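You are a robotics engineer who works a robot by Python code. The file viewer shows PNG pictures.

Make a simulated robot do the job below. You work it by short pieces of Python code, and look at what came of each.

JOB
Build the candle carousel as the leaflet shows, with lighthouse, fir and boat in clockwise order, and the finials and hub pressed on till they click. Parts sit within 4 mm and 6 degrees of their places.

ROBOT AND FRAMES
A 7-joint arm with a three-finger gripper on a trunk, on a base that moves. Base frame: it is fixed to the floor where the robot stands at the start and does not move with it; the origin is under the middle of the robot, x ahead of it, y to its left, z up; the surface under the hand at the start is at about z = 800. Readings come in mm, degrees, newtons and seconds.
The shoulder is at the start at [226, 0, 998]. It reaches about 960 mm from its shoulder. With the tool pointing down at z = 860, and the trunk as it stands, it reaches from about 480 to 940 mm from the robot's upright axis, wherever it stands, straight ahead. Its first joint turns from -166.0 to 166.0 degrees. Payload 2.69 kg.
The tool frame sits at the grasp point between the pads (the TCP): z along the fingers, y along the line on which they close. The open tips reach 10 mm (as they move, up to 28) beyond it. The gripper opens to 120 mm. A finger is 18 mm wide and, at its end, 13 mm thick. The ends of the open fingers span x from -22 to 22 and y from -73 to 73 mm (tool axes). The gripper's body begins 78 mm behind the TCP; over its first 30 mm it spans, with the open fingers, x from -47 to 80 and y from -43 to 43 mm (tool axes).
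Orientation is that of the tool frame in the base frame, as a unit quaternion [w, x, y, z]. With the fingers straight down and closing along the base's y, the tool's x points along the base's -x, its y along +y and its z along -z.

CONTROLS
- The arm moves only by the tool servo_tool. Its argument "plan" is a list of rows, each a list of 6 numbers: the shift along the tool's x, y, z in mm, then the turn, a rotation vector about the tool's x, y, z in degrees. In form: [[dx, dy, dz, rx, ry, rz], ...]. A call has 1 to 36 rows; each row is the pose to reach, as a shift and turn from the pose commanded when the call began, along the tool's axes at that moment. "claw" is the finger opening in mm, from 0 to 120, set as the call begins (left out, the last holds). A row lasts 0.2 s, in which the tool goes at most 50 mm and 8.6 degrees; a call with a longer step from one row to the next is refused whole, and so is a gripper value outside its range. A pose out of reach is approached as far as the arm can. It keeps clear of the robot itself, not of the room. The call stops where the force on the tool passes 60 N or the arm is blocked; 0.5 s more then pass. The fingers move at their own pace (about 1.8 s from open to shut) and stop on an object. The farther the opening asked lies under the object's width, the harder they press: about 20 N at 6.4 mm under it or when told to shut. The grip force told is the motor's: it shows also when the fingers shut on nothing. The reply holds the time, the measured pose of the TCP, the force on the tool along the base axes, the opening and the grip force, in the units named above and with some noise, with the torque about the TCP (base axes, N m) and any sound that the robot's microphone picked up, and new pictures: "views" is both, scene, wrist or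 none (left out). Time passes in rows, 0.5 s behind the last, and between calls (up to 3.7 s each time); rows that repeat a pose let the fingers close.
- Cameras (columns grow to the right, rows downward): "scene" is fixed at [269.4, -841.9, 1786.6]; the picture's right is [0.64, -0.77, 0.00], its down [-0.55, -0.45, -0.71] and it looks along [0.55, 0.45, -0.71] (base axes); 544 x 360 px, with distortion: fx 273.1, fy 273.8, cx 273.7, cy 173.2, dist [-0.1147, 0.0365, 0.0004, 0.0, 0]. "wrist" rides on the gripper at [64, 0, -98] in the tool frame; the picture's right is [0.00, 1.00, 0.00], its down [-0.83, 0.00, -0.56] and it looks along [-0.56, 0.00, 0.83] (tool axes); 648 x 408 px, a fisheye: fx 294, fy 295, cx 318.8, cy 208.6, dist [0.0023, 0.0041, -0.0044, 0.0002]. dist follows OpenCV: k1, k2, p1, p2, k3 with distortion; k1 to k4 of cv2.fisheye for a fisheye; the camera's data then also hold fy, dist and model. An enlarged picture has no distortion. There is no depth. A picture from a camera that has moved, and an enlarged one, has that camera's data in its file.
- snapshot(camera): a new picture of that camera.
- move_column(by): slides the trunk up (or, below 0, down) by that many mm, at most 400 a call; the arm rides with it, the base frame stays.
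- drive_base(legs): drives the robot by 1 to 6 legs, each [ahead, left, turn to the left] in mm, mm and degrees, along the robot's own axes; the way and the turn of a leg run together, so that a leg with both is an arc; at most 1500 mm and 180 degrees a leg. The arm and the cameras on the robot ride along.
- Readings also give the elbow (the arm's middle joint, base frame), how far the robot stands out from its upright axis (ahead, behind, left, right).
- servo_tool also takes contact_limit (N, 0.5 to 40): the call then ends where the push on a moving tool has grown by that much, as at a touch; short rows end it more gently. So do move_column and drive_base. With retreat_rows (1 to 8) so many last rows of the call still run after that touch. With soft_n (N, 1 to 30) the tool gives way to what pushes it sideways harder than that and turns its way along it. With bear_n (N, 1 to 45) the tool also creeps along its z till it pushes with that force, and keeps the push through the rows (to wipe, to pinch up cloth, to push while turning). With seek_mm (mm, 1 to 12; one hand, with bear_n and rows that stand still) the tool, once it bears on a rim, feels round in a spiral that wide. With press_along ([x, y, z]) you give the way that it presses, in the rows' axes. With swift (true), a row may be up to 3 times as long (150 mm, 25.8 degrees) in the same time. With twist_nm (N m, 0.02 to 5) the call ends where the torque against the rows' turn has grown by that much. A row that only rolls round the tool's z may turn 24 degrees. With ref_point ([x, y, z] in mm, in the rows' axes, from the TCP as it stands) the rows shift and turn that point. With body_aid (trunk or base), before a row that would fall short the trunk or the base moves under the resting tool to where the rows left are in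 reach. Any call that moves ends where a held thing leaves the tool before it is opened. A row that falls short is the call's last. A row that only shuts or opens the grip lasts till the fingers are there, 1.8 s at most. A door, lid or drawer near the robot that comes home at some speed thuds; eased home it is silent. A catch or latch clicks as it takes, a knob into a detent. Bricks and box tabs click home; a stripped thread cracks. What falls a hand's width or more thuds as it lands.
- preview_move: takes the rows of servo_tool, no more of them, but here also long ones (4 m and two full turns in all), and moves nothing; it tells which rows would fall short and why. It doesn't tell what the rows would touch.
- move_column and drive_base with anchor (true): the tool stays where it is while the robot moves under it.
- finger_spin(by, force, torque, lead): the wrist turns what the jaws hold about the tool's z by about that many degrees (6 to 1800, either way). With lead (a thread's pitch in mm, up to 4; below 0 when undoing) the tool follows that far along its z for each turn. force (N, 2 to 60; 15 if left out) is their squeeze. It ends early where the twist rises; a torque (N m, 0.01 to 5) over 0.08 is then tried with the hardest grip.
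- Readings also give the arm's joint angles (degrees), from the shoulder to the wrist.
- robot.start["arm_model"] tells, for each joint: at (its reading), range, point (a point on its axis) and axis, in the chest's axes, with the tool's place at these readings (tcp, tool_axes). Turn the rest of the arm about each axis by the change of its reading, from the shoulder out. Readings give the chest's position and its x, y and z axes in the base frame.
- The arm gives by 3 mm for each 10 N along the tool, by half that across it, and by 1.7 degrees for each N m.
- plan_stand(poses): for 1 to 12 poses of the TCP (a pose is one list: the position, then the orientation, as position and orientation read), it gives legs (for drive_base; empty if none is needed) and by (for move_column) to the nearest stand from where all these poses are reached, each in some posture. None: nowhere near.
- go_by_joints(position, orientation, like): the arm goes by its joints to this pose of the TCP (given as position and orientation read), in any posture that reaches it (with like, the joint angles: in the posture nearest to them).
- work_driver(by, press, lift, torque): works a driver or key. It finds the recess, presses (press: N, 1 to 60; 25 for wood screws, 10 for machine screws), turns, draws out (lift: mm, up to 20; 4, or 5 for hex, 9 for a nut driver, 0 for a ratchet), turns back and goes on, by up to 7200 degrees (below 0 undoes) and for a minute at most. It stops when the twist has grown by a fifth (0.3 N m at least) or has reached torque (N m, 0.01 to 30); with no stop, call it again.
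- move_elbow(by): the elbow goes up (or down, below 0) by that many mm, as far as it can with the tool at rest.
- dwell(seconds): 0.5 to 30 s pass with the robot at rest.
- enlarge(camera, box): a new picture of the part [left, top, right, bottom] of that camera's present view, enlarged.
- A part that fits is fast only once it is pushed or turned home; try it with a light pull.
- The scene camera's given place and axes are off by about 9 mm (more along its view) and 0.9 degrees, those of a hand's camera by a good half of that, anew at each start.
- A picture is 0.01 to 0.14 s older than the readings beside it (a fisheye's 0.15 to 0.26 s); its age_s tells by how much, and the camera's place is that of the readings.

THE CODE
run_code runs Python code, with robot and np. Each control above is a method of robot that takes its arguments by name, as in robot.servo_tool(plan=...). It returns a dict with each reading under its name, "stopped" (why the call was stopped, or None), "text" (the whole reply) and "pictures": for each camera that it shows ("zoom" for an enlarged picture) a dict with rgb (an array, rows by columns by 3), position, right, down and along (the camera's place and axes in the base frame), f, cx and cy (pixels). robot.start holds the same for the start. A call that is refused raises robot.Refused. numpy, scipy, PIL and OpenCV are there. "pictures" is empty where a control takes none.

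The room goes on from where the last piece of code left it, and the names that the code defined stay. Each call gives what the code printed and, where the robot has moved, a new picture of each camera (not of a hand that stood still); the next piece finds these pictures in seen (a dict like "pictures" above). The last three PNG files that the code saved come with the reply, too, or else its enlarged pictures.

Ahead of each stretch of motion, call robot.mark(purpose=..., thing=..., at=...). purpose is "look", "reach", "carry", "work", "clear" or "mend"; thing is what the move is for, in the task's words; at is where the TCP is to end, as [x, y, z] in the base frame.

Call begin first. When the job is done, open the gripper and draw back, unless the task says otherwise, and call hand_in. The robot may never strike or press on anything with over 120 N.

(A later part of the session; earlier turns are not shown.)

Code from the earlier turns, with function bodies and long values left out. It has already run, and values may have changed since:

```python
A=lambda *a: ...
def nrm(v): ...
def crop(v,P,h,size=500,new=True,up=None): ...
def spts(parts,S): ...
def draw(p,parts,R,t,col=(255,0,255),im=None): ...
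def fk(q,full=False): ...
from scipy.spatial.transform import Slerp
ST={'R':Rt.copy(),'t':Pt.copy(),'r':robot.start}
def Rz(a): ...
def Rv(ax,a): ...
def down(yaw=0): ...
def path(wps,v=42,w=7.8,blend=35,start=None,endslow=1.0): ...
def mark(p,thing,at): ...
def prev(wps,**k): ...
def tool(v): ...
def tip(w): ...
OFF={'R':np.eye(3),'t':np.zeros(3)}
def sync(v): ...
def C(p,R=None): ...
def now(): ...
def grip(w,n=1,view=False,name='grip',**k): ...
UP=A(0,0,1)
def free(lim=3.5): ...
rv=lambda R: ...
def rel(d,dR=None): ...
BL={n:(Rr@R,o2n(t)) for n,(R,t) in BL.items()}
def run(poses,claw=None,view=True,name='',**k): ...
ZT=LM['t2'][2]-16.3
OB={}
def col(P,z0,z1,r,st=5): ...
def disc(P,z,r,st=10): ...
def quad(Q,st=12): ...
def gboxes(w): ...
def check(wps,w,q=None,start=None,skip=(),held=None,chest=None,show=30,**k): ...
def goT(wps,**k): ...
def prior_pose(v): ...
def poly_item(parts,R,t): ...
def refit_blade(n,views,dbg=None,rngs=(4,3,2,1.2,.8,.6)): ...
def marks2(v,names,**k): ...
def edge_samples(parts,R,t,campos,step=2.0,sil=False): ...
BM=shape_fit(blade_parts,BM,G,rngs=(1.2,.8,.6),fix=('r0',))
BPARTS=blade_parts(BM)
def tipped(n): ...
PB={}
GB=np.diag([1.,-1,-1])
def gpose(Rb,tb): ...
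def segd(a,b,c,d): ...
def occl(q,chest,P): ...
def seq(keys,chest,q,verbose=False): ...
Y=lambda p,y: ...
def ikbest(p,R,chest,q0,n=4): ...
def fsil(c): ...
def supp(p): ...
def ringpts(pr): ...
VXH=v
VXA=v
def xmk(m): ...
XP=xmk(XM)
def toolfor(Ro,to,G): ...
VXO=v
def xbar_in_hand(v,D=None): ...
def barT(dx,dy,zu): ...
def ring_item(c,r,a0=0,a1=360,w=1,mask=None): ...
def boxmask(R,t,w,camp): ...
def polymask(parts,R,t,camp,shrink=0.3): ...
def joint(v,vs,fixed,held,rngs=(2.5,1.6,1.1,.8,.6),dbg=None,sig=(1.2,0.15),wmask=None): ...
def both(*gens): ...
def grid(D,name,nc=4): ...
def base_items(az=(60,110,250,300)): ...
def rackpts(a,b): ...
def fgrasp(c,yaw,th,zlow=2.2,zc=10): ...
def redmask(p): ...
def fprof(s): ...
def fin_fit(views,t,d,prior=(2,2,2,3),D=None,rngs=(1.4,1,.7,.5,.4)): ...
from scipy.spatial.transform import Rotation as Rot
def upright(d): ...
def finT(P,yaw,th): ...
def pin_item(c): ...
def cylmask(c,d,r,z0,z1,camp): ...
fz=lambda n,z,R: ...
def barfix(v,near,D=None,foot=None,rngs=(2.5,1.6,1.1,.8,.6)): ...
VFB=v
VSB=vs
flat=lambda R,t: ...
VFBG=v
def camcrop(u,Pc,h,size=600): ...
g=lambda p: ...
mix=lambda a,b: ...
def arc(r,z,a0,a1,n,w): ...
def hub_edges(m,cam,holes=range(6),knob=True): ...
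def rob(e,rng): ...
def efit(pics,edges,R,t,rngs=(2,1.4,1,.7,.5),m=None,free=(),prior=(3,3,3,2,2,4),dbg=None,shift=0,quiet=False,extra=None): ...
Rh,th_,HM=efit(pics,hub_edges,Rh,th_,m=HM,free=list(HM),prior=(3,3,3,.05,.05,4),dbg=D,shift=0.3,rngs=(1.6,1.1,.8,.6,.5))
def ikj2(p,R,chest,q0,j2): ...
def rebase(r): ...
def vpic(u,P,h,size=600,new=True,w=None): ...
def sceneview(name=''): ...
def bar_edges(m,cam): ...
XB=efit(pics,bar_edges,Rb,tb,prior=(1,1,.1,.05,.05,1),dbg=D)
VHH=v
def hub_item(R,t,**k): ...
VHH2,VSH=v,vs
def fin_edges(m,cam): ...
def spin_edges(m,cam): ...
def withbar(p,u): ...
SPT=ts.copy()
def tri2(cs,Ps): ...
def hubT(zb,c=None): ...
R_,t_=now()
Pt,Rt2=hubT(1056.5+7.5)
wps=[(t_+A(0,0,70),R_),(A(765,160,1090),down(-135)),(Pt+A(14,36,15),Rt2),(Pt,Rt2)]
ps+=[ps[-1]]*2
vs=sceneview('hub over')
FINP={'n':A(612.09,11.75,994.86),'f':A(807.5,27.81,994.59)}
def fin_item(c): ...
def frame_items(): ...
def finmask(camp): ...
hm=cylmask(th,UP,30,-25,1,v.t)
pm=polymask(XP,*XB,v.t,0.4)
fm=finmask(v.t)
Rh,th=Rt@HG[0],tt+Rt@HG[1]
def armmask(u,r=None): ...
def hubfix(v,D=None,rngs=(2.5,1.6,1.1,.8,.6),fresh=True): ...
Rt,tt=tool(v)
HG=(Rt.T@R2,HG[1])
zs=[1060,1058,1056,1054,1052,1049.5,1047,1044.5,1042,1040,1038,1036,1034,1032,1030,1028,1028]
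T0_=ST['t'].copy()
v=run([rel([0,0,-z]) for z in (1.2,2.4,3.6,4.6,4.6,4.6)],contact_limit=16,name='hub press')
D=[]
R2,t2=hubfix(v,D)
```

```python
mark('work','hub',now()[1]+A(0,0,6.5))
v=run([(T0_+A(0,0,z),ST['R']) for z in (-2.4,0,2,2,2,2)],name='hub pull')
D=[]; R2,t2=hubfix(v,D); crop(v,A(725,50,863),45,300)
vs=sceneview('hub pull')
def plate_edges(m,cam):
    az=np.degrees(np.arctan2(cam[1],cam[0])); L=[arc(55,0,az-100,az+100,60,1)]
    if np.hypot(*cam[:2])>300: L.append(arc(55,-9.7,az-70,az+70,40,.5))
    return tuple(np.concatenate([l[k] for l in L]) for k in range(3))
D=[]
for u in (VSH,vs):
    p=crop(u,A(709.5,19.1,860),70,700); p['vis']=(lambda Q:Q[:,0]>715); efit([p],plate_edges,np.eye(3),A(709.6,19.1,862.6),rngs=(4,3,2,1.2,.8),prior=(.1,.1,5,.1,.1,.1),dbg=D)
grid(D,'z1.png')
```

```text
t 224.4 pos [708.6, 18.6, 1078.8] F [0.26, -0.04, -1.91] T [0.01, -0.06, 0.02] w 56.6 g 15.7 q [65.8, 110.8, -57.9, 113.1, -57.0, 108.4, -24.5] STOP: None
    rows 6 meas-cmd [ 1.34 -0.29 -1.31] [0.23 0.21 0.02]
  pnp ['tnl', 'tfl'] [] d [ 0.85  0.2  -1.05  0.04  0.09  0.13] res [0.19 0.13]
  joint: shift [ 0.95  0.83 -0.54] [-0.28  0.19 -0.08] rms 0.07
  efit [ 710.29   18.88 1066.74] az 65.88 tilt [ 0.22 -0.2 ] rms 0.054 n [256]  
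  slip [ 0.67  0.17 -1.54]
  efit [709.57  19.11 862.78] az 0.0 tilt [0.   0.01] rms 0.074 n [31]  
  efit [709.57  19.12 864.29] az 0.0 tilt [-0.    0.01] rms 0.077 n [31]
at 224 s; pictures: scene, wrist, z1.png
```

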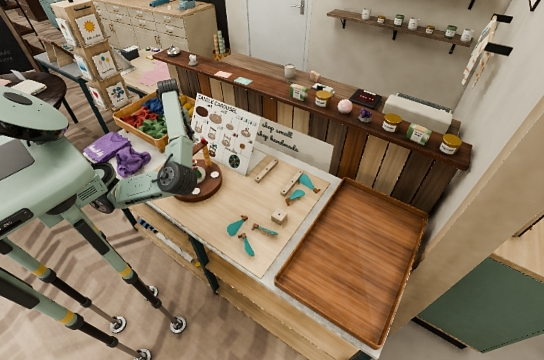

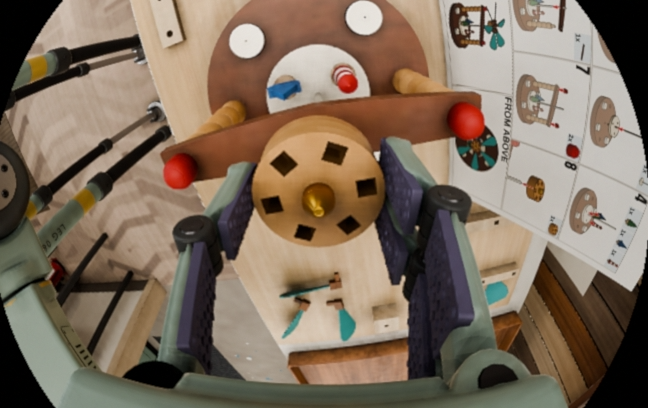

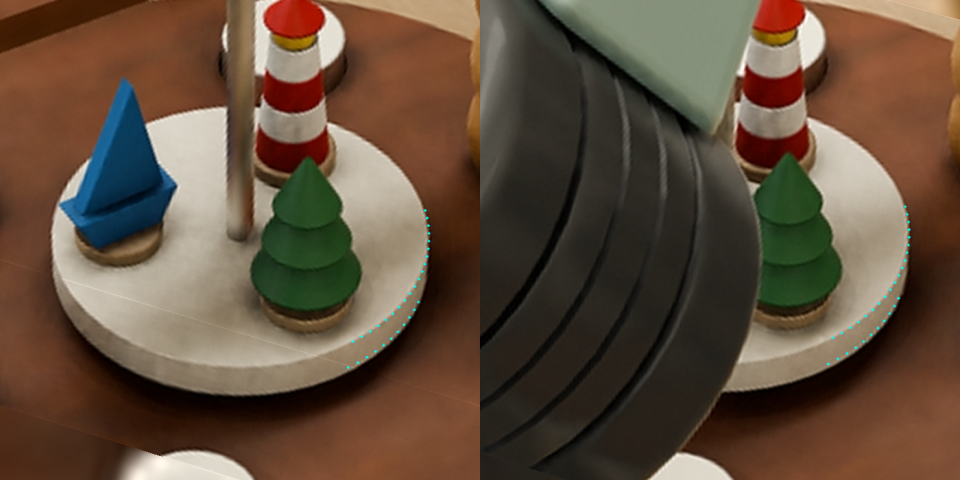

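```python
HUBP=(R2.copy(),A(710.38,19.4,1064.0)); HUBZ=1064.0
D=[]
for n in ('A1','A2','A3'): refit_blade(n,[VFB,VFBG,VSB],D,rngs=(2,1.2,.8,.6))
refit_blade('B2',[VXH,VXA],D,rngs=(2,1.2,.8,.6)); refit_blade('B1',[VHH,VXO],D,rngs=(2,1.2,.8,.6))
for n in BL: PB[n]=BL[n] if BL[n][0][2,2]>0.5 else tipped(n)[:2]
ch=np.array(ST['r']['chest position'])
for n,q_ in (('A1',A(89,90,-70,89,-81,105,-180)),('A2',A(59,110,-134,55,-58,108,56)),('A3',A(74,111,-133,60,-39,107,86)),('B1',A(6,114,-105,120,-56,101,101)),('B3',A(60,84,-74,45,-111,57,-98)),('B2',A(50,103,-116,57,-100,92,8))):
    p,R=gpose(*PB[n])
    for j2 in (80,90,100,110,120):
        q,e=ikj2(p,R,ch,q_,j2)
        if e<1: print(n,q.round(),(fk(q,True)[2][3]+ch).round())
grid(D[:8],'z1.png')
```

```text
A1 [ 708.59 -311.83  815.42] rms 0.093 low [809.1, 808.9, 808.5] Xaz -177.1 z row [ 0.15 -0.98  0.15]
A2 [ 698.31 -377.38  815.52] rms 0.09 low [809.2, 808.9, 808.9] Xaz -80.1 z row [ 0.15 -0.98  0.16]
A3 [ 635.89 -368.09  815.55] rms 0.092 low [809.2, 809.0, 808.9] Xaz -120.8 z row [ 0.15 -0.98  0.15]
B2 [ 887.8  -410.52  823.67] rms 0.106 low [817.5, 808.5, 808.6] Xaz -7.0 z row [-0.18 -0.61  0.77]
B1 [569.93 187.39 822.88] rms 0.101 low [817.0, 807.9, 809.7] Xaz -0.5 z row [-0.15 -0.63  0.76]
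A1 [  95.   80.  -78.   77.  -62.  105. -198.] [ 349. -323.  980.]
A1 [  96.   90.  -91.   77.  -51.   96. -203.] [ 343. -327. 1035.]
A1 [  95.  100. -103.   77.  -38.   89. -211.] [ 350. -323. 1090.]
A1 [  91.  110. -118.   77.  -24.   84. -220.] [ 372. -310. 1143.]
A1 [  82.  120. -137.   77.   -7.   80. -232.] [ 412. -284. 1193.]
A2 [  65.   80.  -71.   54. -122.  138.   56.] [ 526. -275.  984.]
A2 [ 67.  90. -91.  54. -98. 128.  61.] [ 521. -282. 1035.]
A2 [  65.  100. -111.   54.  -79.  118.   61.] [ 528. -274. 1085.]
A2 [  58.  110. -136.   54.  -57.  107.   56.] [ 551. -246. 1135.]
A3 [ 80.  80. -73.  59. -92. 137. 101.] [ 441. -310.  983.]
A3 [ 82.  90. -91.  59. -75. 126.  99.] [ 434. -316. 1035.]
A3 [  80.  100. -109.   59.  -59.  117.   94.] [ 442. -310. 1086.]
A3 [  74.  110. -132.   59.  -41.  108.   86.] [ 469. -290. 1136.]
B1 [  9.  80. -85. 121. -70. 132. 120.] [702.  13. 976.]
B1 [  9.  90. -91. 121. -67. 122. 115.] [ 707.   10. 1035.]
B1 [  9. 100. -97. 121. -63. 113. 111.] [ 703.   15. 1094.]
B1 [   7.  110. -103.  121.  -59.  104.  105.] [ 689.   28. 1151.]
B1 [   4.  120. -111.  121.  -54.   96.  100.] [ 665.   48. 1205.]
B3 [  58.   80.  -65.   44. -118.   60. -100.] [ 560. -253.  987.]
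B3 [ 61.  90. -91.  44. -94.  50. -97.] [ 554. -262. 1035.]
B3 [  58.  100. -117.   44.  -67.   40.  -99.] [ 562. -252. 1082.]
B3 [  47.  110. -157.   44.  -13.   30. -119.] [ 595. -211. 1128.]
B2 [  51.   80.  -71.   55. -148.  110.   -6.] [ 595. -222.  984.]
B2 [  53.   90.  -91.   55. -127.  103.    2.] [ 592. -231. 1035.]
B2 [  51.  100. -110.   55. -106.   94.    6.] [ 596. -222. 1086.]
B2 [  44.  110. -135.   55.  -84.   82.    7.] [ 611. -190. 1135.]
at 224 s; pictures: z1.png
```

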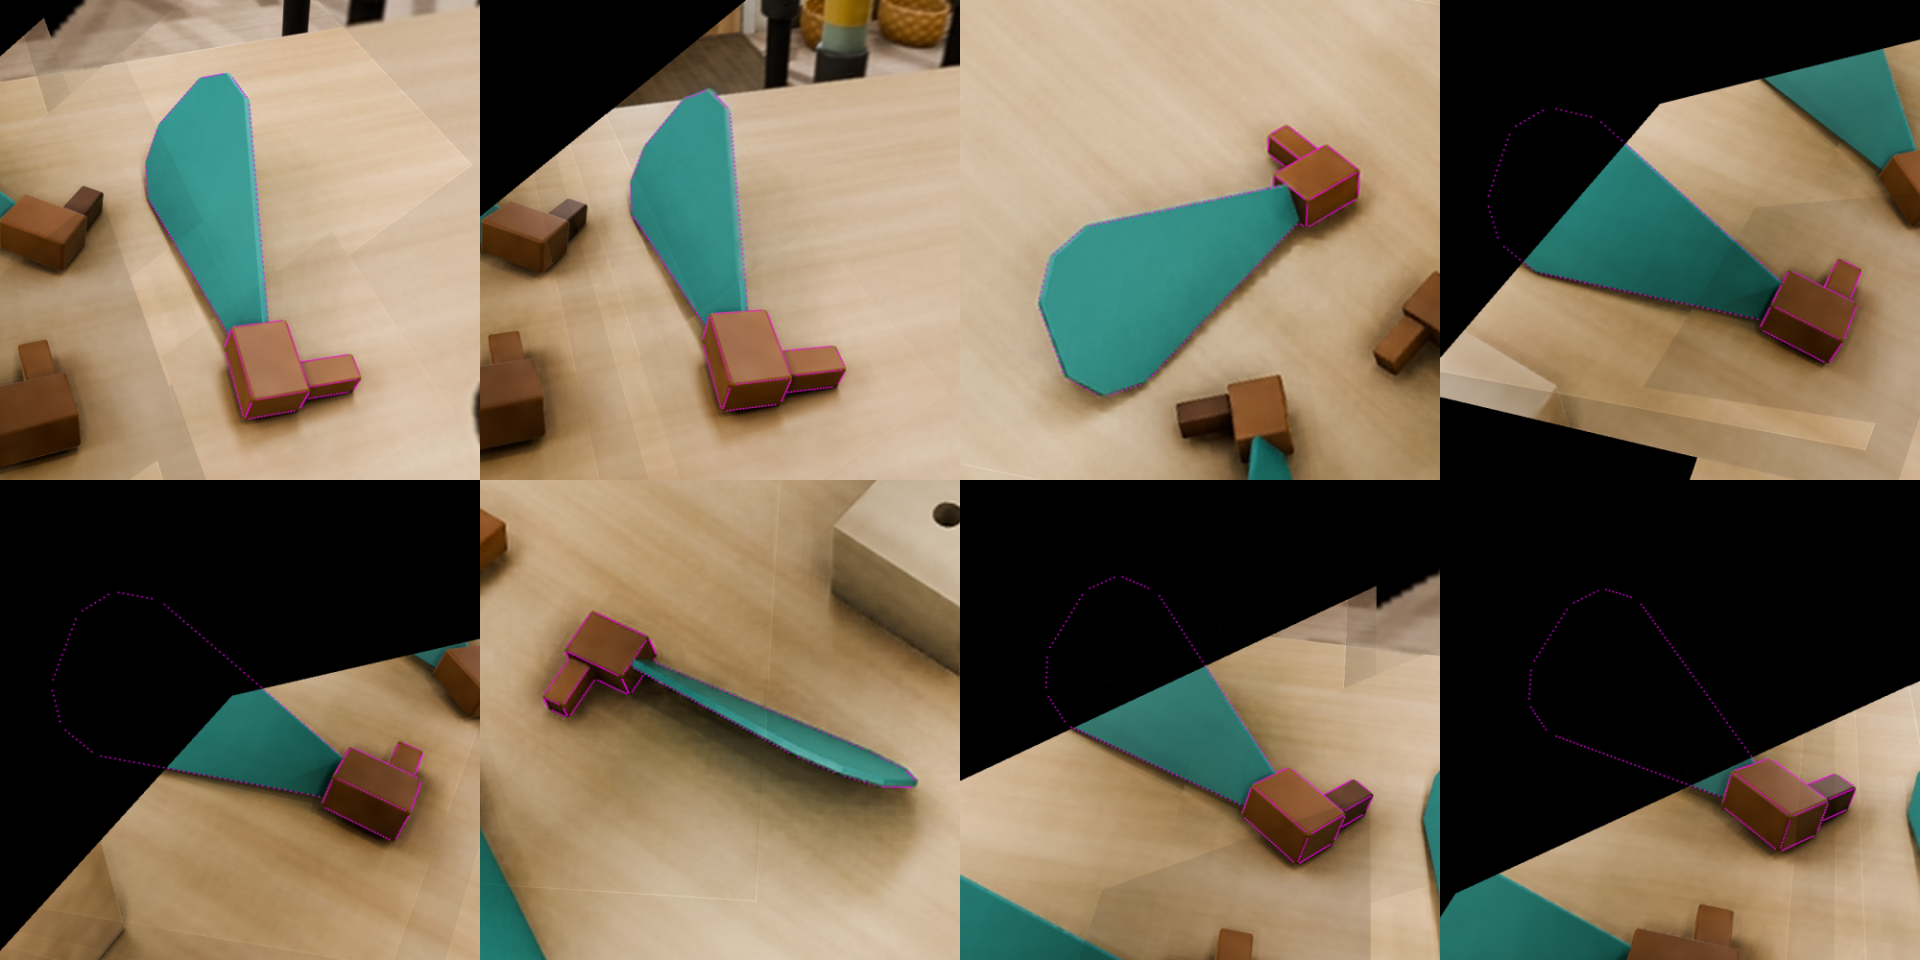

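```python
print({k:round(float(x),2) for k,x in BM.items()}); print(BPARTS[2][0].round(1))
def bladepts(R,t,st=3.):
    L=[]
    for V,N,E in BPARTS:
        for i,j,_,_ in E: n=max(2,int(np.linalg.norm(V[j]-V[i])/st)+1); L.append(np.linspace(V[i],V[j],n))
    V=BPARTS[2][0]; c=V.mean(0); P=np.concatenate(L[-len(BPARTS[2][2]):]); L+=[c+(P[::3]-c)*s for s in (.33,.66)]
    P=np.concatenate(L); return np.c_[P@R.T+t,np.zeros(len(P))]
for n in BL: OB[n]=bladepts(*BL[n])
OB['hub']=np.r_[disc(HUBP[1],1064,29,5),disc(HUBP[1],1052,29,15),disc(HUBP[1],1041,29,15),col(HUBP[1],1066,1073,5,3)]
OB['rblock']=np.r_[quad([(775,-410,842.6),(825,-405,842.6),(830,-455,842.6),(780,-460,842.6)],8)]
# clearance of the fingers to a neighbour
for c in (7.5,8.5):
    for w in (11.3,15.5):
        Rb=np.eye(3); p=A(21+c,0,35.); o={}
        for nm,az in (('single side',60),('twin side',-60),('own',0)):
            X=bladepts(Rz(az),Rz(az)@A(21,0,0),1.)[:,:3]; X=X[X[:,0]>21+15.9] if az==0 else X; Q=(X-p)@GB; ds=[]
            for part,bx,by,bz in gboxes(w)[:6]: lo=A(bx[0],by[0],bz[0]); hi=A(bx[1],by[1],bz[1]-.5); ds.append(np.linalg.norm(np.maximum(0,np.maximum(lo-Q,Q-hi)),axis=1).min())
            o[nm]=np.round([ds[0],ds[3]],1).tolist()
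        print(c,w,o,round(tip(w),1))
def nudge(n,w=20,h=27,X=72,back=10,push=11):
    R,t=BL[n]; Rg=PB[n][0]@GB; nv=R@A(0,-.5,.866); f=-nrm(nv*A(1,1,0))      # forward = toward the peg side
    P0=t+R@A(X,0,8.7); u=R@A(0,.866,.5); P=P0+u*(ZT+h-P0[2])/u[2]+nv*1.2   # contact point on the vane
    loc=np.array([[x,y,tip(w)] for x in(-22,22) for y in (w/2,w/2+10)]); k=((loc@Rg.T)@nv).min()
    tc=P-Rg@A(0,w/2+2,tip(w)); tc=tc+f*(((tc-P)@nv+k)/-(f@nv))
    return tc-f*back,tc+f*push,Rg,f
a_,b_,Rg,f=nudge('B3'); pp,Rp=gpose(*PB['B3']); hov=pp-Rp[:,2]*30; print(a_,b_,f,hov)
R_,t_=now()
wps=[(t_+A(0,0,34),R_),(A(860,-240,1060),Slerp([0,1],Rot.from_matrix([R_,Rg]))(.5).as_matrix()),(a_-Rg[:,2]*60+A(0,0,15),Rg),(a_,Rg)]
q1,st1=check(wps,20,blend=[12,70,25],show=45,skip=('hub','spindle')); prev([C(*w) for w in wps],blend=[12,70,25])
OB['B3']=bladepts(*PB['B3']); check([(b_,Rg),(b_-Rg[:,2]*22+A(0,-20,8),Rg),(hov,Rp)],20,q=q1,start=st1,v=12,blend=4)
check([(pp,Rp)],20,q=q1,start=(Rp,hov),v=8)
```

```text
{'x0': -5.56, 'x1': 15.66, 'b': 5.65, 'c': 15.39, 'pw': 3.71, 'pl': 15.85, 'zc': 8.69, 'phi': 30.0, 'th': 1.07, 'r0': 17.28, 'w0': 5.95, 'r1': 85.14, 'w1': 25.85, 'r2': 99.81, 'w2': 22.84, 'r3': 108.6, 'w3': 12.17}
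[[ 15.7  -4.6   4.8]
 [ 85.1 -21.8  -5.2]
 [ 99.8 -19.2  -3.7]
 [108.6 -10.    1.7]
 [108.6  11.1  13.8]
 [ 99.8  20.3  19.2]
 [ 85.1  22.9  20.7]
 [ 15.7   5.7  10.7]
 [ 15.7  -5.7   6.6]
 [ 85.1 -22.9  -3.3]
 [ 99.8 -20.3  -1.8]
 [108.6 -11.1   3.5]
 [108.6  10.   15.7]
 [ 99.8  19.2  21. ]
 [ 85.1  21.8  22.5]
 [ 15.7   4.6  12.6]]
7.5 11.3 {'single side': [1.9, 16.2], 'twin side': [17.6, 0.0], 'own': [0.1, 0.9]} 27.6
7.5 15.5 {'single side': [0.9, 18.3], 'twin side': [19.6, 0.0], 'own': [1.8, 1.5]} 27.8
8.5 11.3 {'single side': [2.8, 16.2], 'twin side': [18.0, 0.0], 'own': [0.0, 0.9]} 27.6
8.5 15.5 {'single side': [1.8, 18.3], 'twin side': [19.9, 0.0], 'own': [1.6, 1.5]} 27.8
[1005.33 -397.07  850.87] [1026.27 -398.7   850.87] [ 1.   -0.08 -0.  ] [1009.25 -449.68  872.91]
 rows 17 err 0.1 q [  68.   82.  -78.   67. -117.   60.  -83.] margin [89. 12. 69. 36. 47.  4. 89.] maxstep 6.0 elbow [ 511. -284.  991.]
    {'finger': (4, 'table', 16), 'knuckle': (15, 'rack2', 16), 'link': (24, 'rack2', 16)}
17 every row is in reach
 rows 9 err 0.1 q [  65.   84.  -74.   53. -111.   60.  -94.] margin [97. 40. 69. 51. 47. 54. 78.] maxstep 3.0 elbow [ 531. -275. 1008.]
    {'finger': (4, 'table', 0), 'knuckle': (15, 'rack2', 0), 'link': (24, 'rack2', 0)}
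 rows 6 err 0.1 q [  60.   83.  -74.   44. -110.   56.  -99.] margin [100.  40.  72.  42.  53.  56.  73.] maxstep 2.0 elbow [ 556. -258. 1003.]
    {'finger': (2, 'B3', 5), 'knuckle': (24, 'B2', 5)}
at 224 s; pictures: scene, wrist
```

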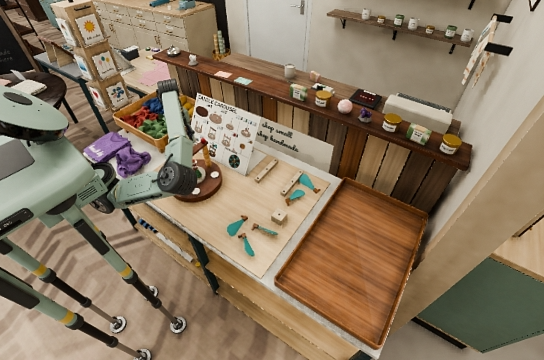

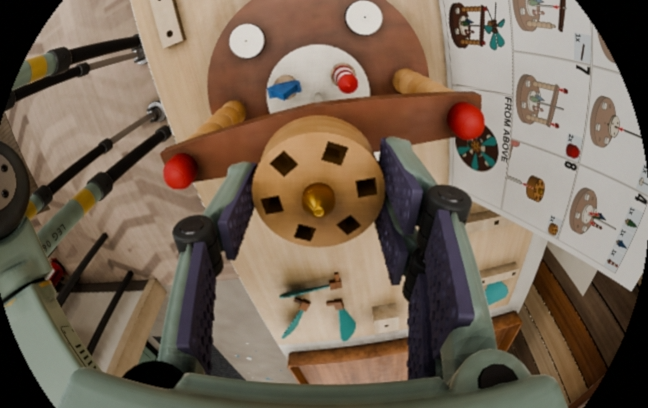

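```python
OB['B3']=bladepts(*BL['B3'])
mark('work','hub',now()[1]-A(0,0,3))
run([(T0_+A(0,0,z),ST['R']) for z in (0.4,-1,-1.5)],view=False,name='hub back')
R_,t_=now(); mark('clear','hub',t_+A(0,0,36)); grip(68)
v=goT([(t_+A(0,0,38),R_)],name='hub free',v=30); free(); VHF=v
a_,b_,Rg,f=nudge('B3',h=32); R_,t_=now(); pre=a_-Rg[:,2]*26
prior_pose(v); marks2(v,['tnl','tfl']); th=HUBP[1]; hm=cylmask(th,UP,30,-25,1,v.t); pm=polymask(XP,*XB,v.t,0.4); fm=finmask(v.t); D=[]
joint(v,vs,frame_items()+base_items((60,120)),[],wmask=lambda P:hm(P)*pm(P)*fm(P)); sync(v)
HUBP=efit([vpic(v,th,40,800)],hub_edges,*HUBP,m=HM,prior=(2,2,1,1,1,3),dbg=D); grid(D,'z1.png')
wps=[(A(860,-240,1070),Slerp([0,1],Rot.from_matrix([R_,Rg]))(.5).as_matrix()),(pre-Rg[:,2]*35+A(0,0,15),Rg),(pre,Rg)]
check(wps,20,blend=[70,25],show=45)
```

```text
t 225.1 pos [708.5, 19.5, 1076.7] F [0.4, -0.9, -1.5] T [0.0, -0.08, -0.02] w 56.6 g 15.8 q [65.8, 110.7, -58.1, 113.3, -57.2, 108.3, -24.5] STOP: None
    rows 3 meas-cmd [1.24 0.61 0.09] [0.08 0.38 0.02]
t 226.3 pos [708.2, 19.9, 1076.7] F [0.05, -0.08, -0.21] T [0.01, 0.0, -0.03] w 68.1 g 0.1 q [65.8, 110.7, -58.1, 113.3, -57.2, 108.3, -24.4] STOP: None
    rows 1 meas-cmd [0.94 1.01 0.09] [0.08 0.38 0.02]
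t 227.4 pos [708.0, 16.5, 1113.6] F [-0.1, -0.4, 0.2] T [-0.01, -0.01, -0.01] w 68.1 g 0.0 q [65.0, 113.6, -55.3, 108.4, -54.5, 111.6, -25.5] STOP: None
    rows 4 meas-cmd [ 0.74 -2.39 -1.01] [0.08 0.38 0.02]
  pnp ['tnl', 'tfl'] [] d [ 0.1   0.43 -1.52  0.07 -0.02  0.07] res [0.25 0.24]
  joint: shift [ 1.    1.11 -1.4 ] [-0.29  0.19 -0.04] rms 0.08
  vis tool [ 709.87   19.47 1110.68] off [ 2.6   0.58 -3.93] [-0.01  0.4   0.24]
  efit [ 710.84   18.95 1064.1 ] az 65.84 tilt [ 0.41 -0.2 ] rms 0.044 n [282]  
 rows 16 err 0.1 q [  70.   83.  -77.   70. -116.   63.  -81.] margin [89. 11. 70. 39. 48.  3. 91.] maxstep 6.0 elbow [ 500. -291. 1000.]
    {'finger': (4, 'hub', 0), 'knuckle': (35, 'rack2', 15)}
at 227 s; pictures: scene, wrist, z1.png
```

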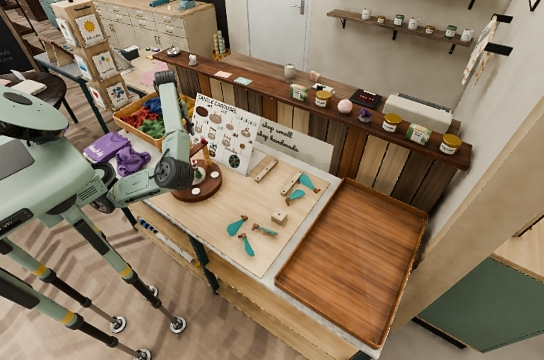

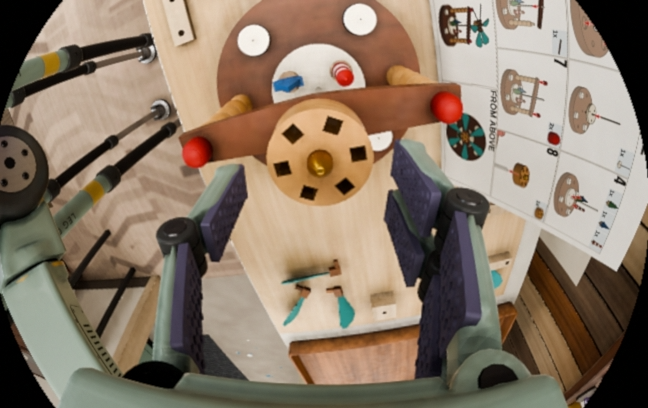

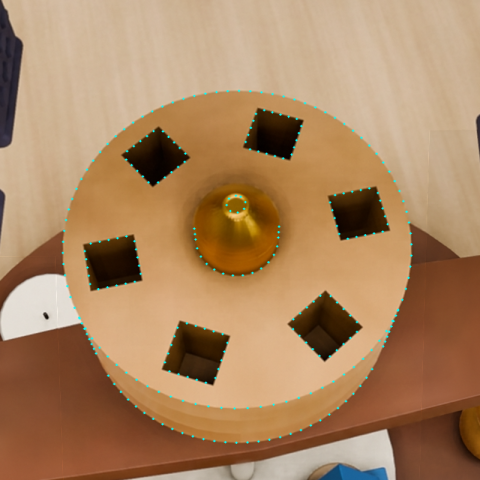

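```python
mid=Slerp([0,1],Rot.from_matrix([R_,Rg]))
wps=[(A(745,-45,1120),mid(.1).as_matrix()),(A(870,-250,1060),mid(.55).as_matrix()),(pre-Rg[:,2]*35+A(0,0,15),Rg),(pre,Rg)]
check(wps,20,blend=[40,70,25],show=30)
mark('reach','blade',a_)
v=goT(wps,blend=[40,70,25],claw=20,name='B3 pre',endslow=2,hold=1); free(); vs=sceneview('B3 pre')
prior_pose(v); marks2(v,['k4','k5','k6']); sync(v); D=[]
R,t=BL['B3']; crop(v,t,25,200); crop(v,t+R@A(70,0,8),50,200); crop(vs,t+R@A(48,0,3),72,200)
refit_blade('B3',[v],D); D.append(crop(vs,A(709.5,19,980),150,500)['rgb']); grid(D,'z1.png')
```

```text
rows 16 err 0.1 q [  70.   83.  -77.   70. -116.   63.  -81.] margin [89. 11. 70. 39. 48.  2. 91.] maxstep 6.0 elbow [ 501. -290. 1000.]
    {'finger': (7, 'hub', 0)}
t 231.4 pos [992.6, -392.2, 875.8] F [1.1, 0.0, 0.2] T [0.0, -0.02, 0.01] w 19.9 g 0.0 q [71.1, 85.6, -80.5, 70.9, -112.8, 60.8, -79.8] STOP: None
    rows 18 meas-cmd [ 1.31  0.6  -4.  ] [0.23 0.43 0.2 ]
  pnp ['k4', 'k5', 'k6'] [] d [ 1.81 -0.09 -1.23  0.01 -0.    0.04] res [0.02 0.02 0.02]
  vis tool [ 993.56 -391.32  874.43] off [ 2.27  1.47 -5.37] [0.18 0.44 0.33]
B3 [1037.76 -474.43  815.29] rms 0.075 low [808.9, 808.7, 808.9] Xaz 78.6 z row [ 0.15 -0.98  0.15]
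at 231 s; pictures: scene, wrist, z1.png
```

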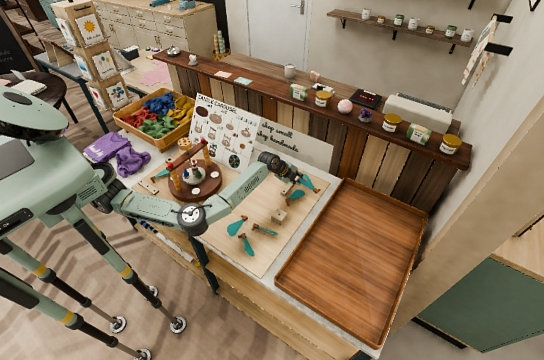

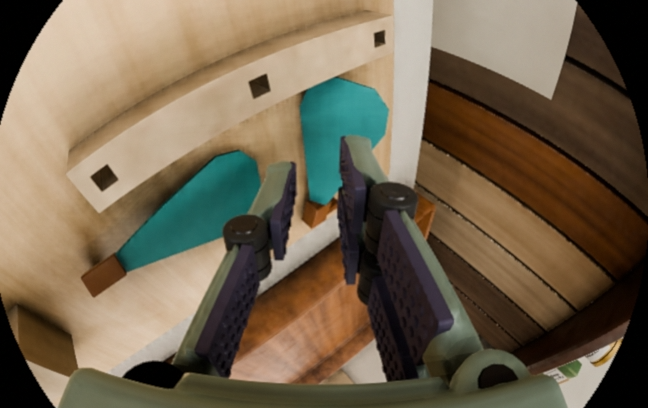

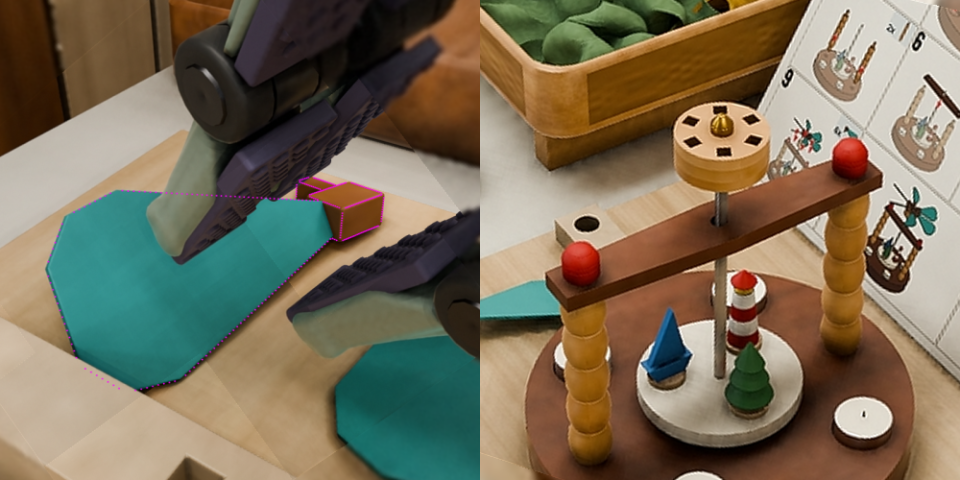

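```python
VS1=vs; PB['B3']=tipped('B3')[:2]
a_,b_,Rg,f=nudge('B3',h=31); pp,Rp=gpose(*PB['B3']); hov=pp-Rp[:,2]*26
def nudge_rows(a_,b_,Rg,hov,Rp):
    p1=path([C(a_+(b_-a_)*0.15,Rg),C(b_,Rg)],v=11,blend=7,endslow=1.5); st=(p1[-1][1],p1[-1][0]); X=Rg[:,0]
    p2=path([C(b_-Rg[:,2]*18-X*18,Rg),C(hov+X*10-Rp[:,2]*4,Rp),C(hov,Rp)],v=22,blend=10,start=st,endslow=1.5)
    return p1+p2+[p2[-1]]
ps=nudge_rows(a_,b_,Rg,hov,Rp); print(len(ps),np.array([p+OFF['t'] for p,_ in ps]).round(1))
mark('work','blade',hov)
v=run(ps,name='B3 hover'); free(); vs=sceneview('B3 hover')
prior_pose(v); marks2(v,['k4','k5','k6']); sync(v); D=[]
R,t=PB['B3']; crop(v,t,25,200); crop(v,t+R@A(70,0,8),50,200); crop(vs,t+R@A(48,0,3),72,200)
D=[draw(crop(u,t+R@A(48,0,3),72,800),BPARTS,R,t) for u in (v,vs)]; grid(D,'z1.png')
```

```text
14 [[ 995.7 -392.2  872.1]
 [1001.4 -394.4  866. ]
 [1008.  -396.9  858.9]
 [1016.4 -398.7  855. ]
 [1023.5 -399.3  854.9]
 [1027.9 -399.6  854.9]
 [1029.5 -399.8  854.9]
 [1026.4 -402.7  858.6]
 [1017.9 -411.3  868.5]
 [1013.2 -427.6  871.4]
 [1011.7 -440.2  871. ]
 [1011.7 -447.8  870.2]
 [1011.8 -450.5  869.8]
 [1011.8 -450.5  869.8]]
t 234.4 pos [1009.8, -452.4, 869.6] F [-0.7, -0.2, -0.8] T [0.0, 0.01, 0.02] w 19.9 g 0.1 q [65.0, 85.8, -78.6, 52.5, -107.4, 57.0, -93.7] STOP: None
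    rows 14 meas-cmd [ 0.28 -0.39 -5.61] [0.18 0.26 0.16]
  marks [] ['k4:out', 'k5:out', 'k6:out']
  vis tool [1009.55 -451.66  869.55] off [ 0.03  0.35 -5.66] [0.14 0.26 0.34]
at 234 s; pictures: scene, wrist, z1.png
```

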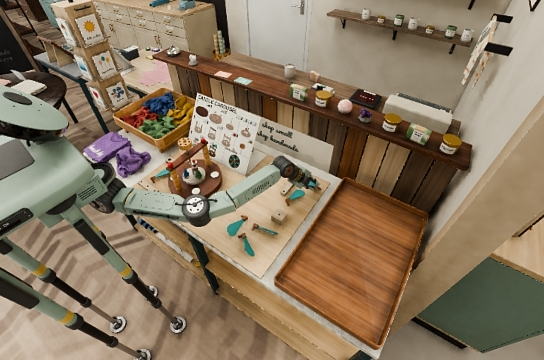

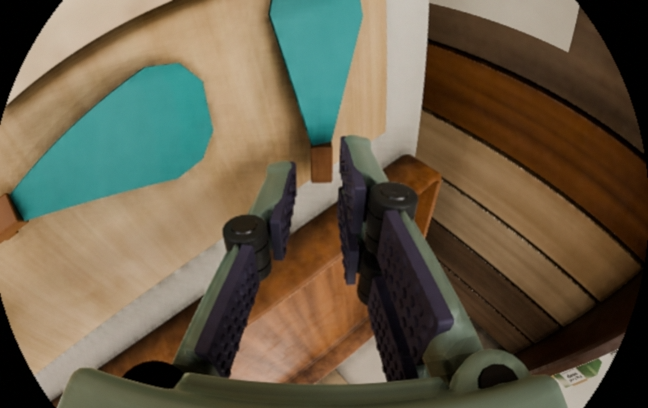

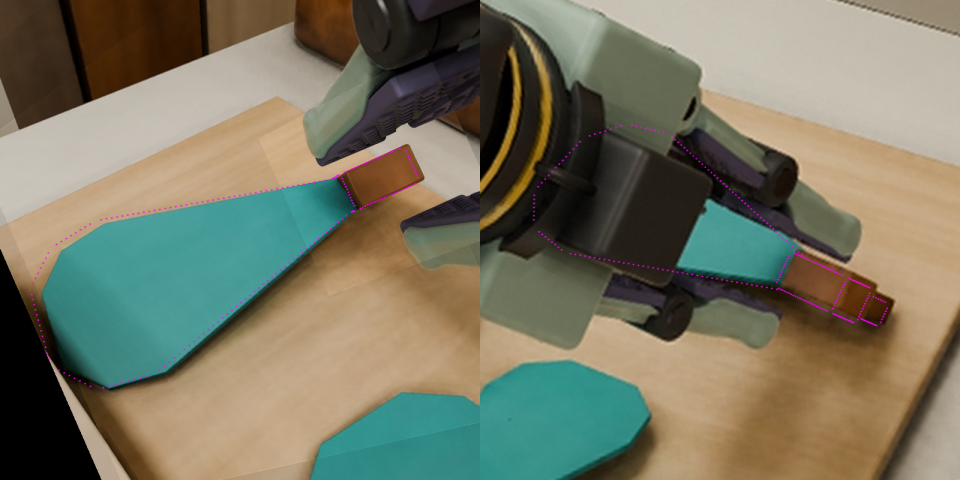

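```python
def blade_edges(m,cam): S=edge_samples(BPARTS,np.eye(3),np.zeros(3),cam,step=1.5); P,T=spts(BPARTS,S); return P,T,np.array([s[4]*(1 if s[0]==2 else 1.4) for s in S])
from scipy.spatial import ConvexHull
VB=np.concatenate([p[0] for p in BPARTS]); hq=ConvexHull(VB).equations; k=(hq[:,:3]@-BL['B2'][0][2]).argmax(); UPB=-hq[k,:3]; HB=-hq[k,3]; print(UPB,HB,BL['B2'][0][2].round(3),np.sort(hq[:,:3]@-BL['B2'][0][2])[-4:])
def blade_pics(u,R,t,new=True):
    if u.cam=='wrist': return [vpic(u,t+R@A(8,0,4),27,600,new),vpic(u,t+R@A(68,0,8),48,700,new)]
    return [vpic(u,t+R@A(5,0,0),30,500,new),vpic(u,t+R@A(68,0,8),48,500,new)]
def lying_fit(n,views,D=None,rngs=(4,3,2,1.4,1,.7,.5),zs=1.0,new=True):
    R,t=PB[n]; pics=sum([blade_pics(u,R,t,new) for u in views],[])
    R,t=efit(pics,blade_edges,R,t,rngs=rngs,prior=(8,8,8,8,8,8),dbg=D,extra=lambda R,t:np.r_[(R[2]-UPB)*57.3*0.3/0.4,(t[2]-ZT-HB)*0.3/zs])
    print('   up',R[2].round(3),'height err',round(t[2]-ZT-HB,2)); PB[n]=BL[n]=(R,t); OB[n]=bladepts(R,t); return R,t
D=[]; lying_fit('B3',[vs],D); Rs_,ts_=PB['B3']; R,t=lying_fit('B3',[v],D); print('wrist - scene',t-ts_,rv(R@Rs_.T)); grid(D,'z1.png')
Rb,tb=XB; D=[]
sp=lambda P,h:[vpic(vs,P,h)]
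XBs=efit(sum([sp(tb+Rb[:,0]*x,50) for x in (-75,0,75)],[]),bar_edges,Rb,tb,prior=(1,1,.1,.05,.05,1),dbg=D)
for n in 'nf': efit(sp(FINP[n]+A(0,0,11),20),fin_edges,np.eye(3),FINP[n],prior=(1,1,.2,.3,.3,.1),dbg=D)
efit(sp(HUBP[1]-A(0,0,8),40),hub_edges,*HUBP,m=HM,prior=(2,2,.2,1,1,3),dbg=D); grid(D,'z2.png',3); VS2=vs
```

```text
[-0.18 -0.61  0.77] 15.14241280167056 [-0.18 -0.61  0.78] [0.95 0.96 0.99 1.  ]
  efit [1048.57 -473.83  824.31] az 80.64 tilt [-33.56  13.66] rms 0.048 n [78, 28]  
   up [-0.18 -0.61  0.78] height err 0.12
  efit [1046.49 -475.26  823.88] az 79.87 tilt [-33.64  14.04] rms 0.069 n [56, 65]  
   up [-0.18 -0.61  0.77] height err -0.31
wrist - scene [-2.08 -1.44 -0.43] [ 0.05 -0.33 -0.71]
  efit [709.34  19.66 994.07] az 4.72 tilt [0.04 0.03] rms 0.03 n [169, 169, 170]  
  efit [612.21  11.39 994.85] az -0.0 tilt [0.02 0.03] rms 0.066 n [79]  
  efit [807.3   27.33 994.56] az 0.0 tilt [ 0.   -0.03] rms 0.073 n [79]  
  efit [ 710.93   18.88 1064.11] az 66.01 tilt [ 0.22 -0.51] rms 0.041 n [277]
at 234 s; pictures: z1.png, z2.png
```

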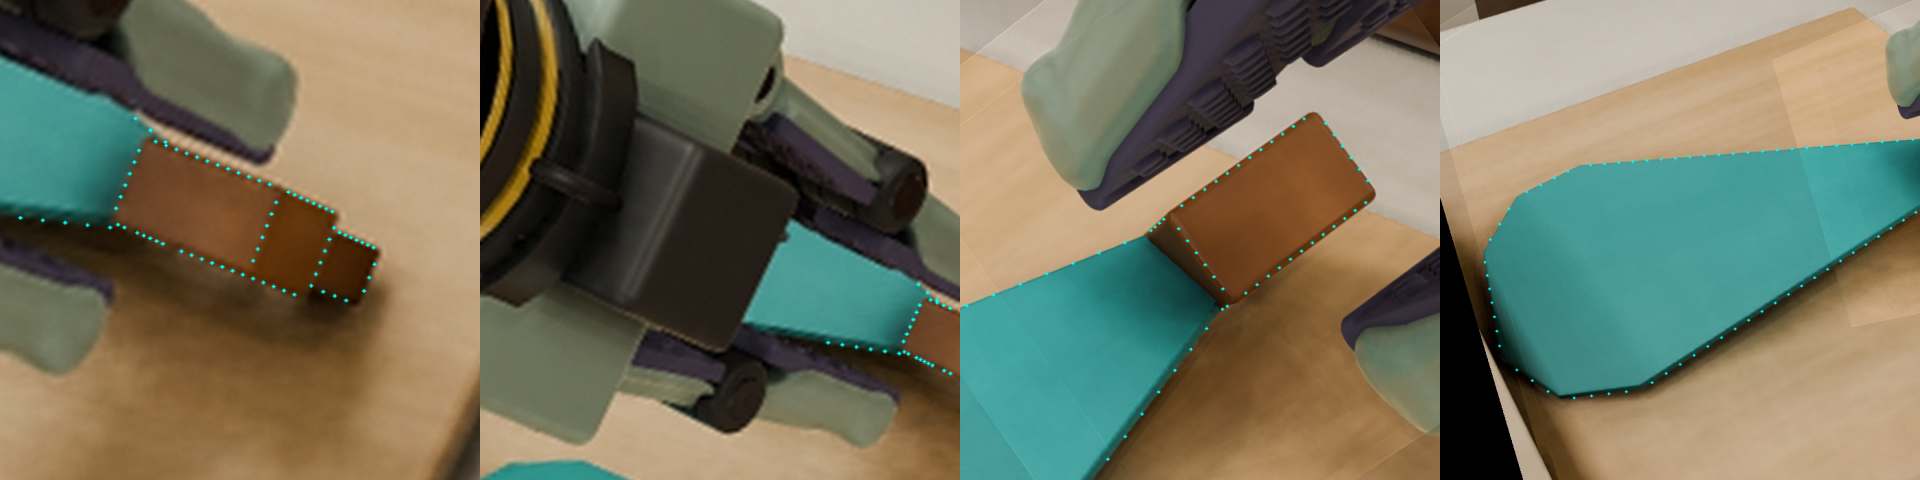

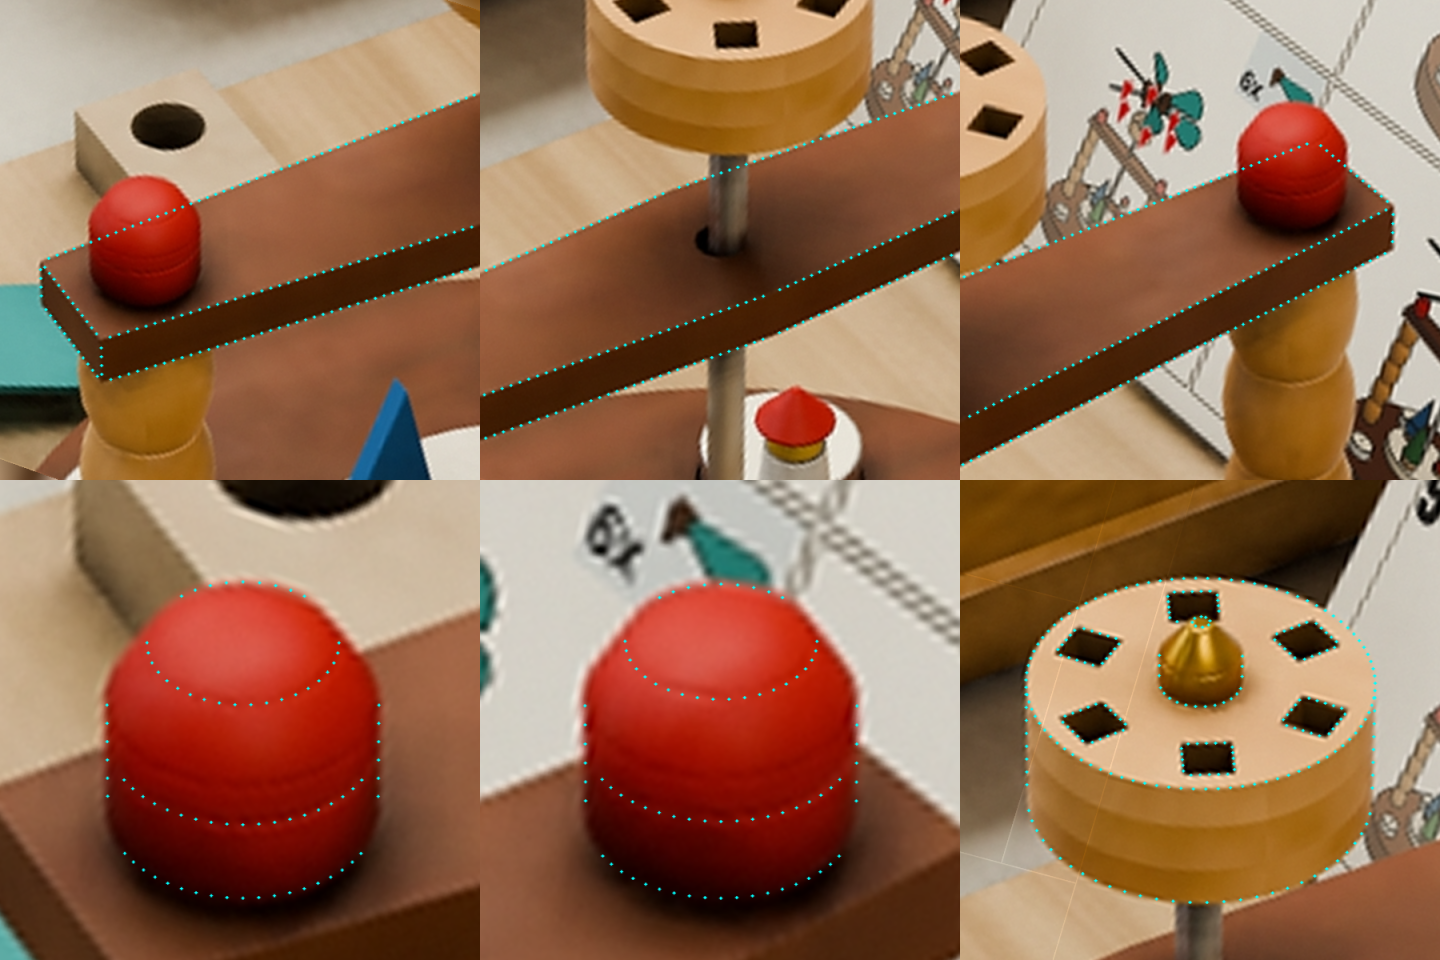

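```python
XB=XBs; FINP={'n':A(612.2,11.45,994.85),'f':A(807.32,27.4,994.56)}; HUBP=(Rz(65.92)@Rv([0,1,0],0),A(710.9,18.9,1064.1)); HUBP=(Rv(nrm(A(0.2,0.35,0)),0.38)@HUBP[0],HUBP[1]); print(HUBP[0][:,2]*57.3)
gB=A(8.2,0,35.2)
def approach(n,v_=7):
    pp,Rp=gpose(*PB[n]); mark('reach','blade',pp)
    v=goT([(pp-Rp[:,2]*17,Rp),(pp,Rp)],v=v_,blend=5,contact_limit=3,hold=1,name=n+' at'); prior_pose(v); sync(v); D=[]
    R,t=lying_fit(n,[v],D,rngs=(3,2,1.4,1,.7,.5)); Rt,tt=tool(v); print('hand in the blade frame, off by',(tt-t)@R-gB,rv(R.T@Rt@GB.T))
    D.append(crop(v,t+R@A(8,0,8),35,480)['rgb']); grid(D,'z1.png'); return v
v=approach('B3')
```

```text
[ 0.33 -0.19 57.3 ]
t 236.1 pos [1027.1, -456.8, 851.9] F [0.1, -0.2, 0.0] T [0.0, -0.01, 0.0] w 19.9 g 0.2 q [59.6, 85.2, -78.2, 42.8, -105.7, 55.2, -99.9] STOP: None
    rows 7 meas-cmd [-0.12  2.24 -3.35] [0.4 0.3 0.2]
  vis tool [1027.58 -456.25  851.41] off [ 0.36  2.79 -3.84] [0.3  0.34 0.36]
  efit [1047.93 -472.54  823.98] az 79.93 tilt [-33.7   13.94] rms 0.07 n [54, 62]  
   up [-0.17 -0.61  0.77] height err -0.2
hand in the blade frame, off by [-0.7  -0.22  1.88] [ 0.16 -0.04 -0.05]
at 236 s; pictures: scene, wrist, z1.png
```

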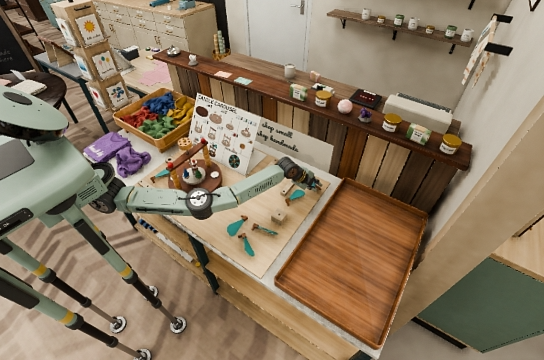

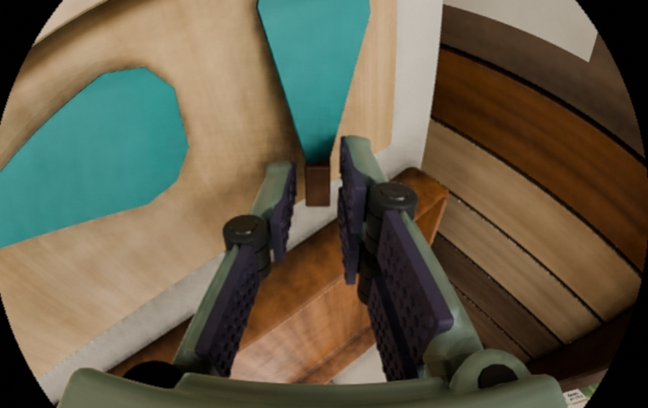

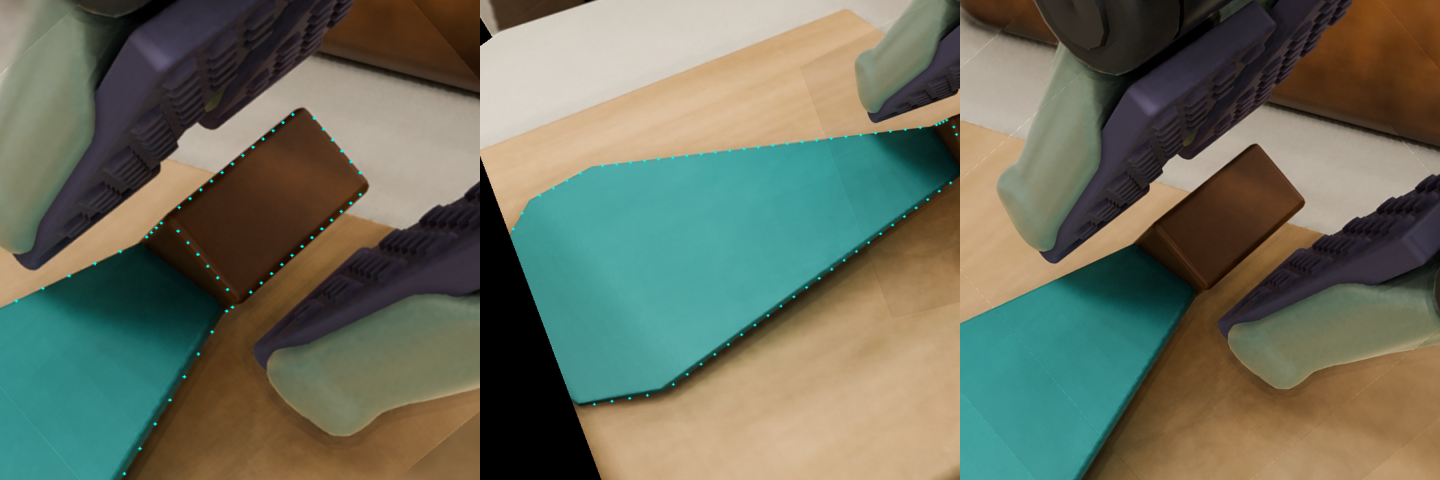

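```python
def close_on(n,dz=0.4):
    pp,Rp=gpose(*PB[n]); R,t=PB[n]; tgt=C(pp+R[:,2]*dz,Rp)
    if np.linalg.norm(tgt[0]-ST['t'])<0.8: v=grip(2,view=True,name=n+' grip')
    else: v=run([tgt]*5,claw=2,name=n+' grip')
    prior_pose(v); sync(v); D=[]; R,t=lying_fit(n,[v],D,rngs=(3,2,1.4,1,.7,.5)); Rt,tt=tool(v)
    G=(Rt.T@R,(t-tt)@Rt); print('hand in the blade frame',(tt-t)@R,rv(R.T@Rt@GB.T)); vs=sceneview(n+' grip')
    D.append(draw(crop(vs,t+R@A(8,0,4),35,480),BPARTS,R,t)); grid(D,'z1.png'); return v,vs,G
v,vs,BG=close_on('B3')
```

```text
t 237.2 pos [1029.5, -454.8, 850.1] F [0.05, -0.2, 0.76] T [-0.02, -0.01, 0.02] w 12.4 g 19.9 q [59.6, 85.1, -78.2, 42.8, -105.8, 55.0, -99.8] STOP: None
    rows 5 meas-cmd [ 1.46  3.91 -3.75] [0.4  0.37 0.14]
  vis tool [1028.81 -455.42  850.39] off [ 0.77  3.29 -3.47] [0.4  0.4  0.29]
  efit [1047.58 -472.63  824.4 ] az 79.1 tilt [-33.34  14.52] rms 0.04 n [26, 52]  
   up [-0.18 -0.61  0.77] height err 0.21
hand in the blade frame [ 8.54 -0.28 35.37] [-0.23 -0.64  0.47]
at 237 s; pictures: scene, wrist, z1.png
```

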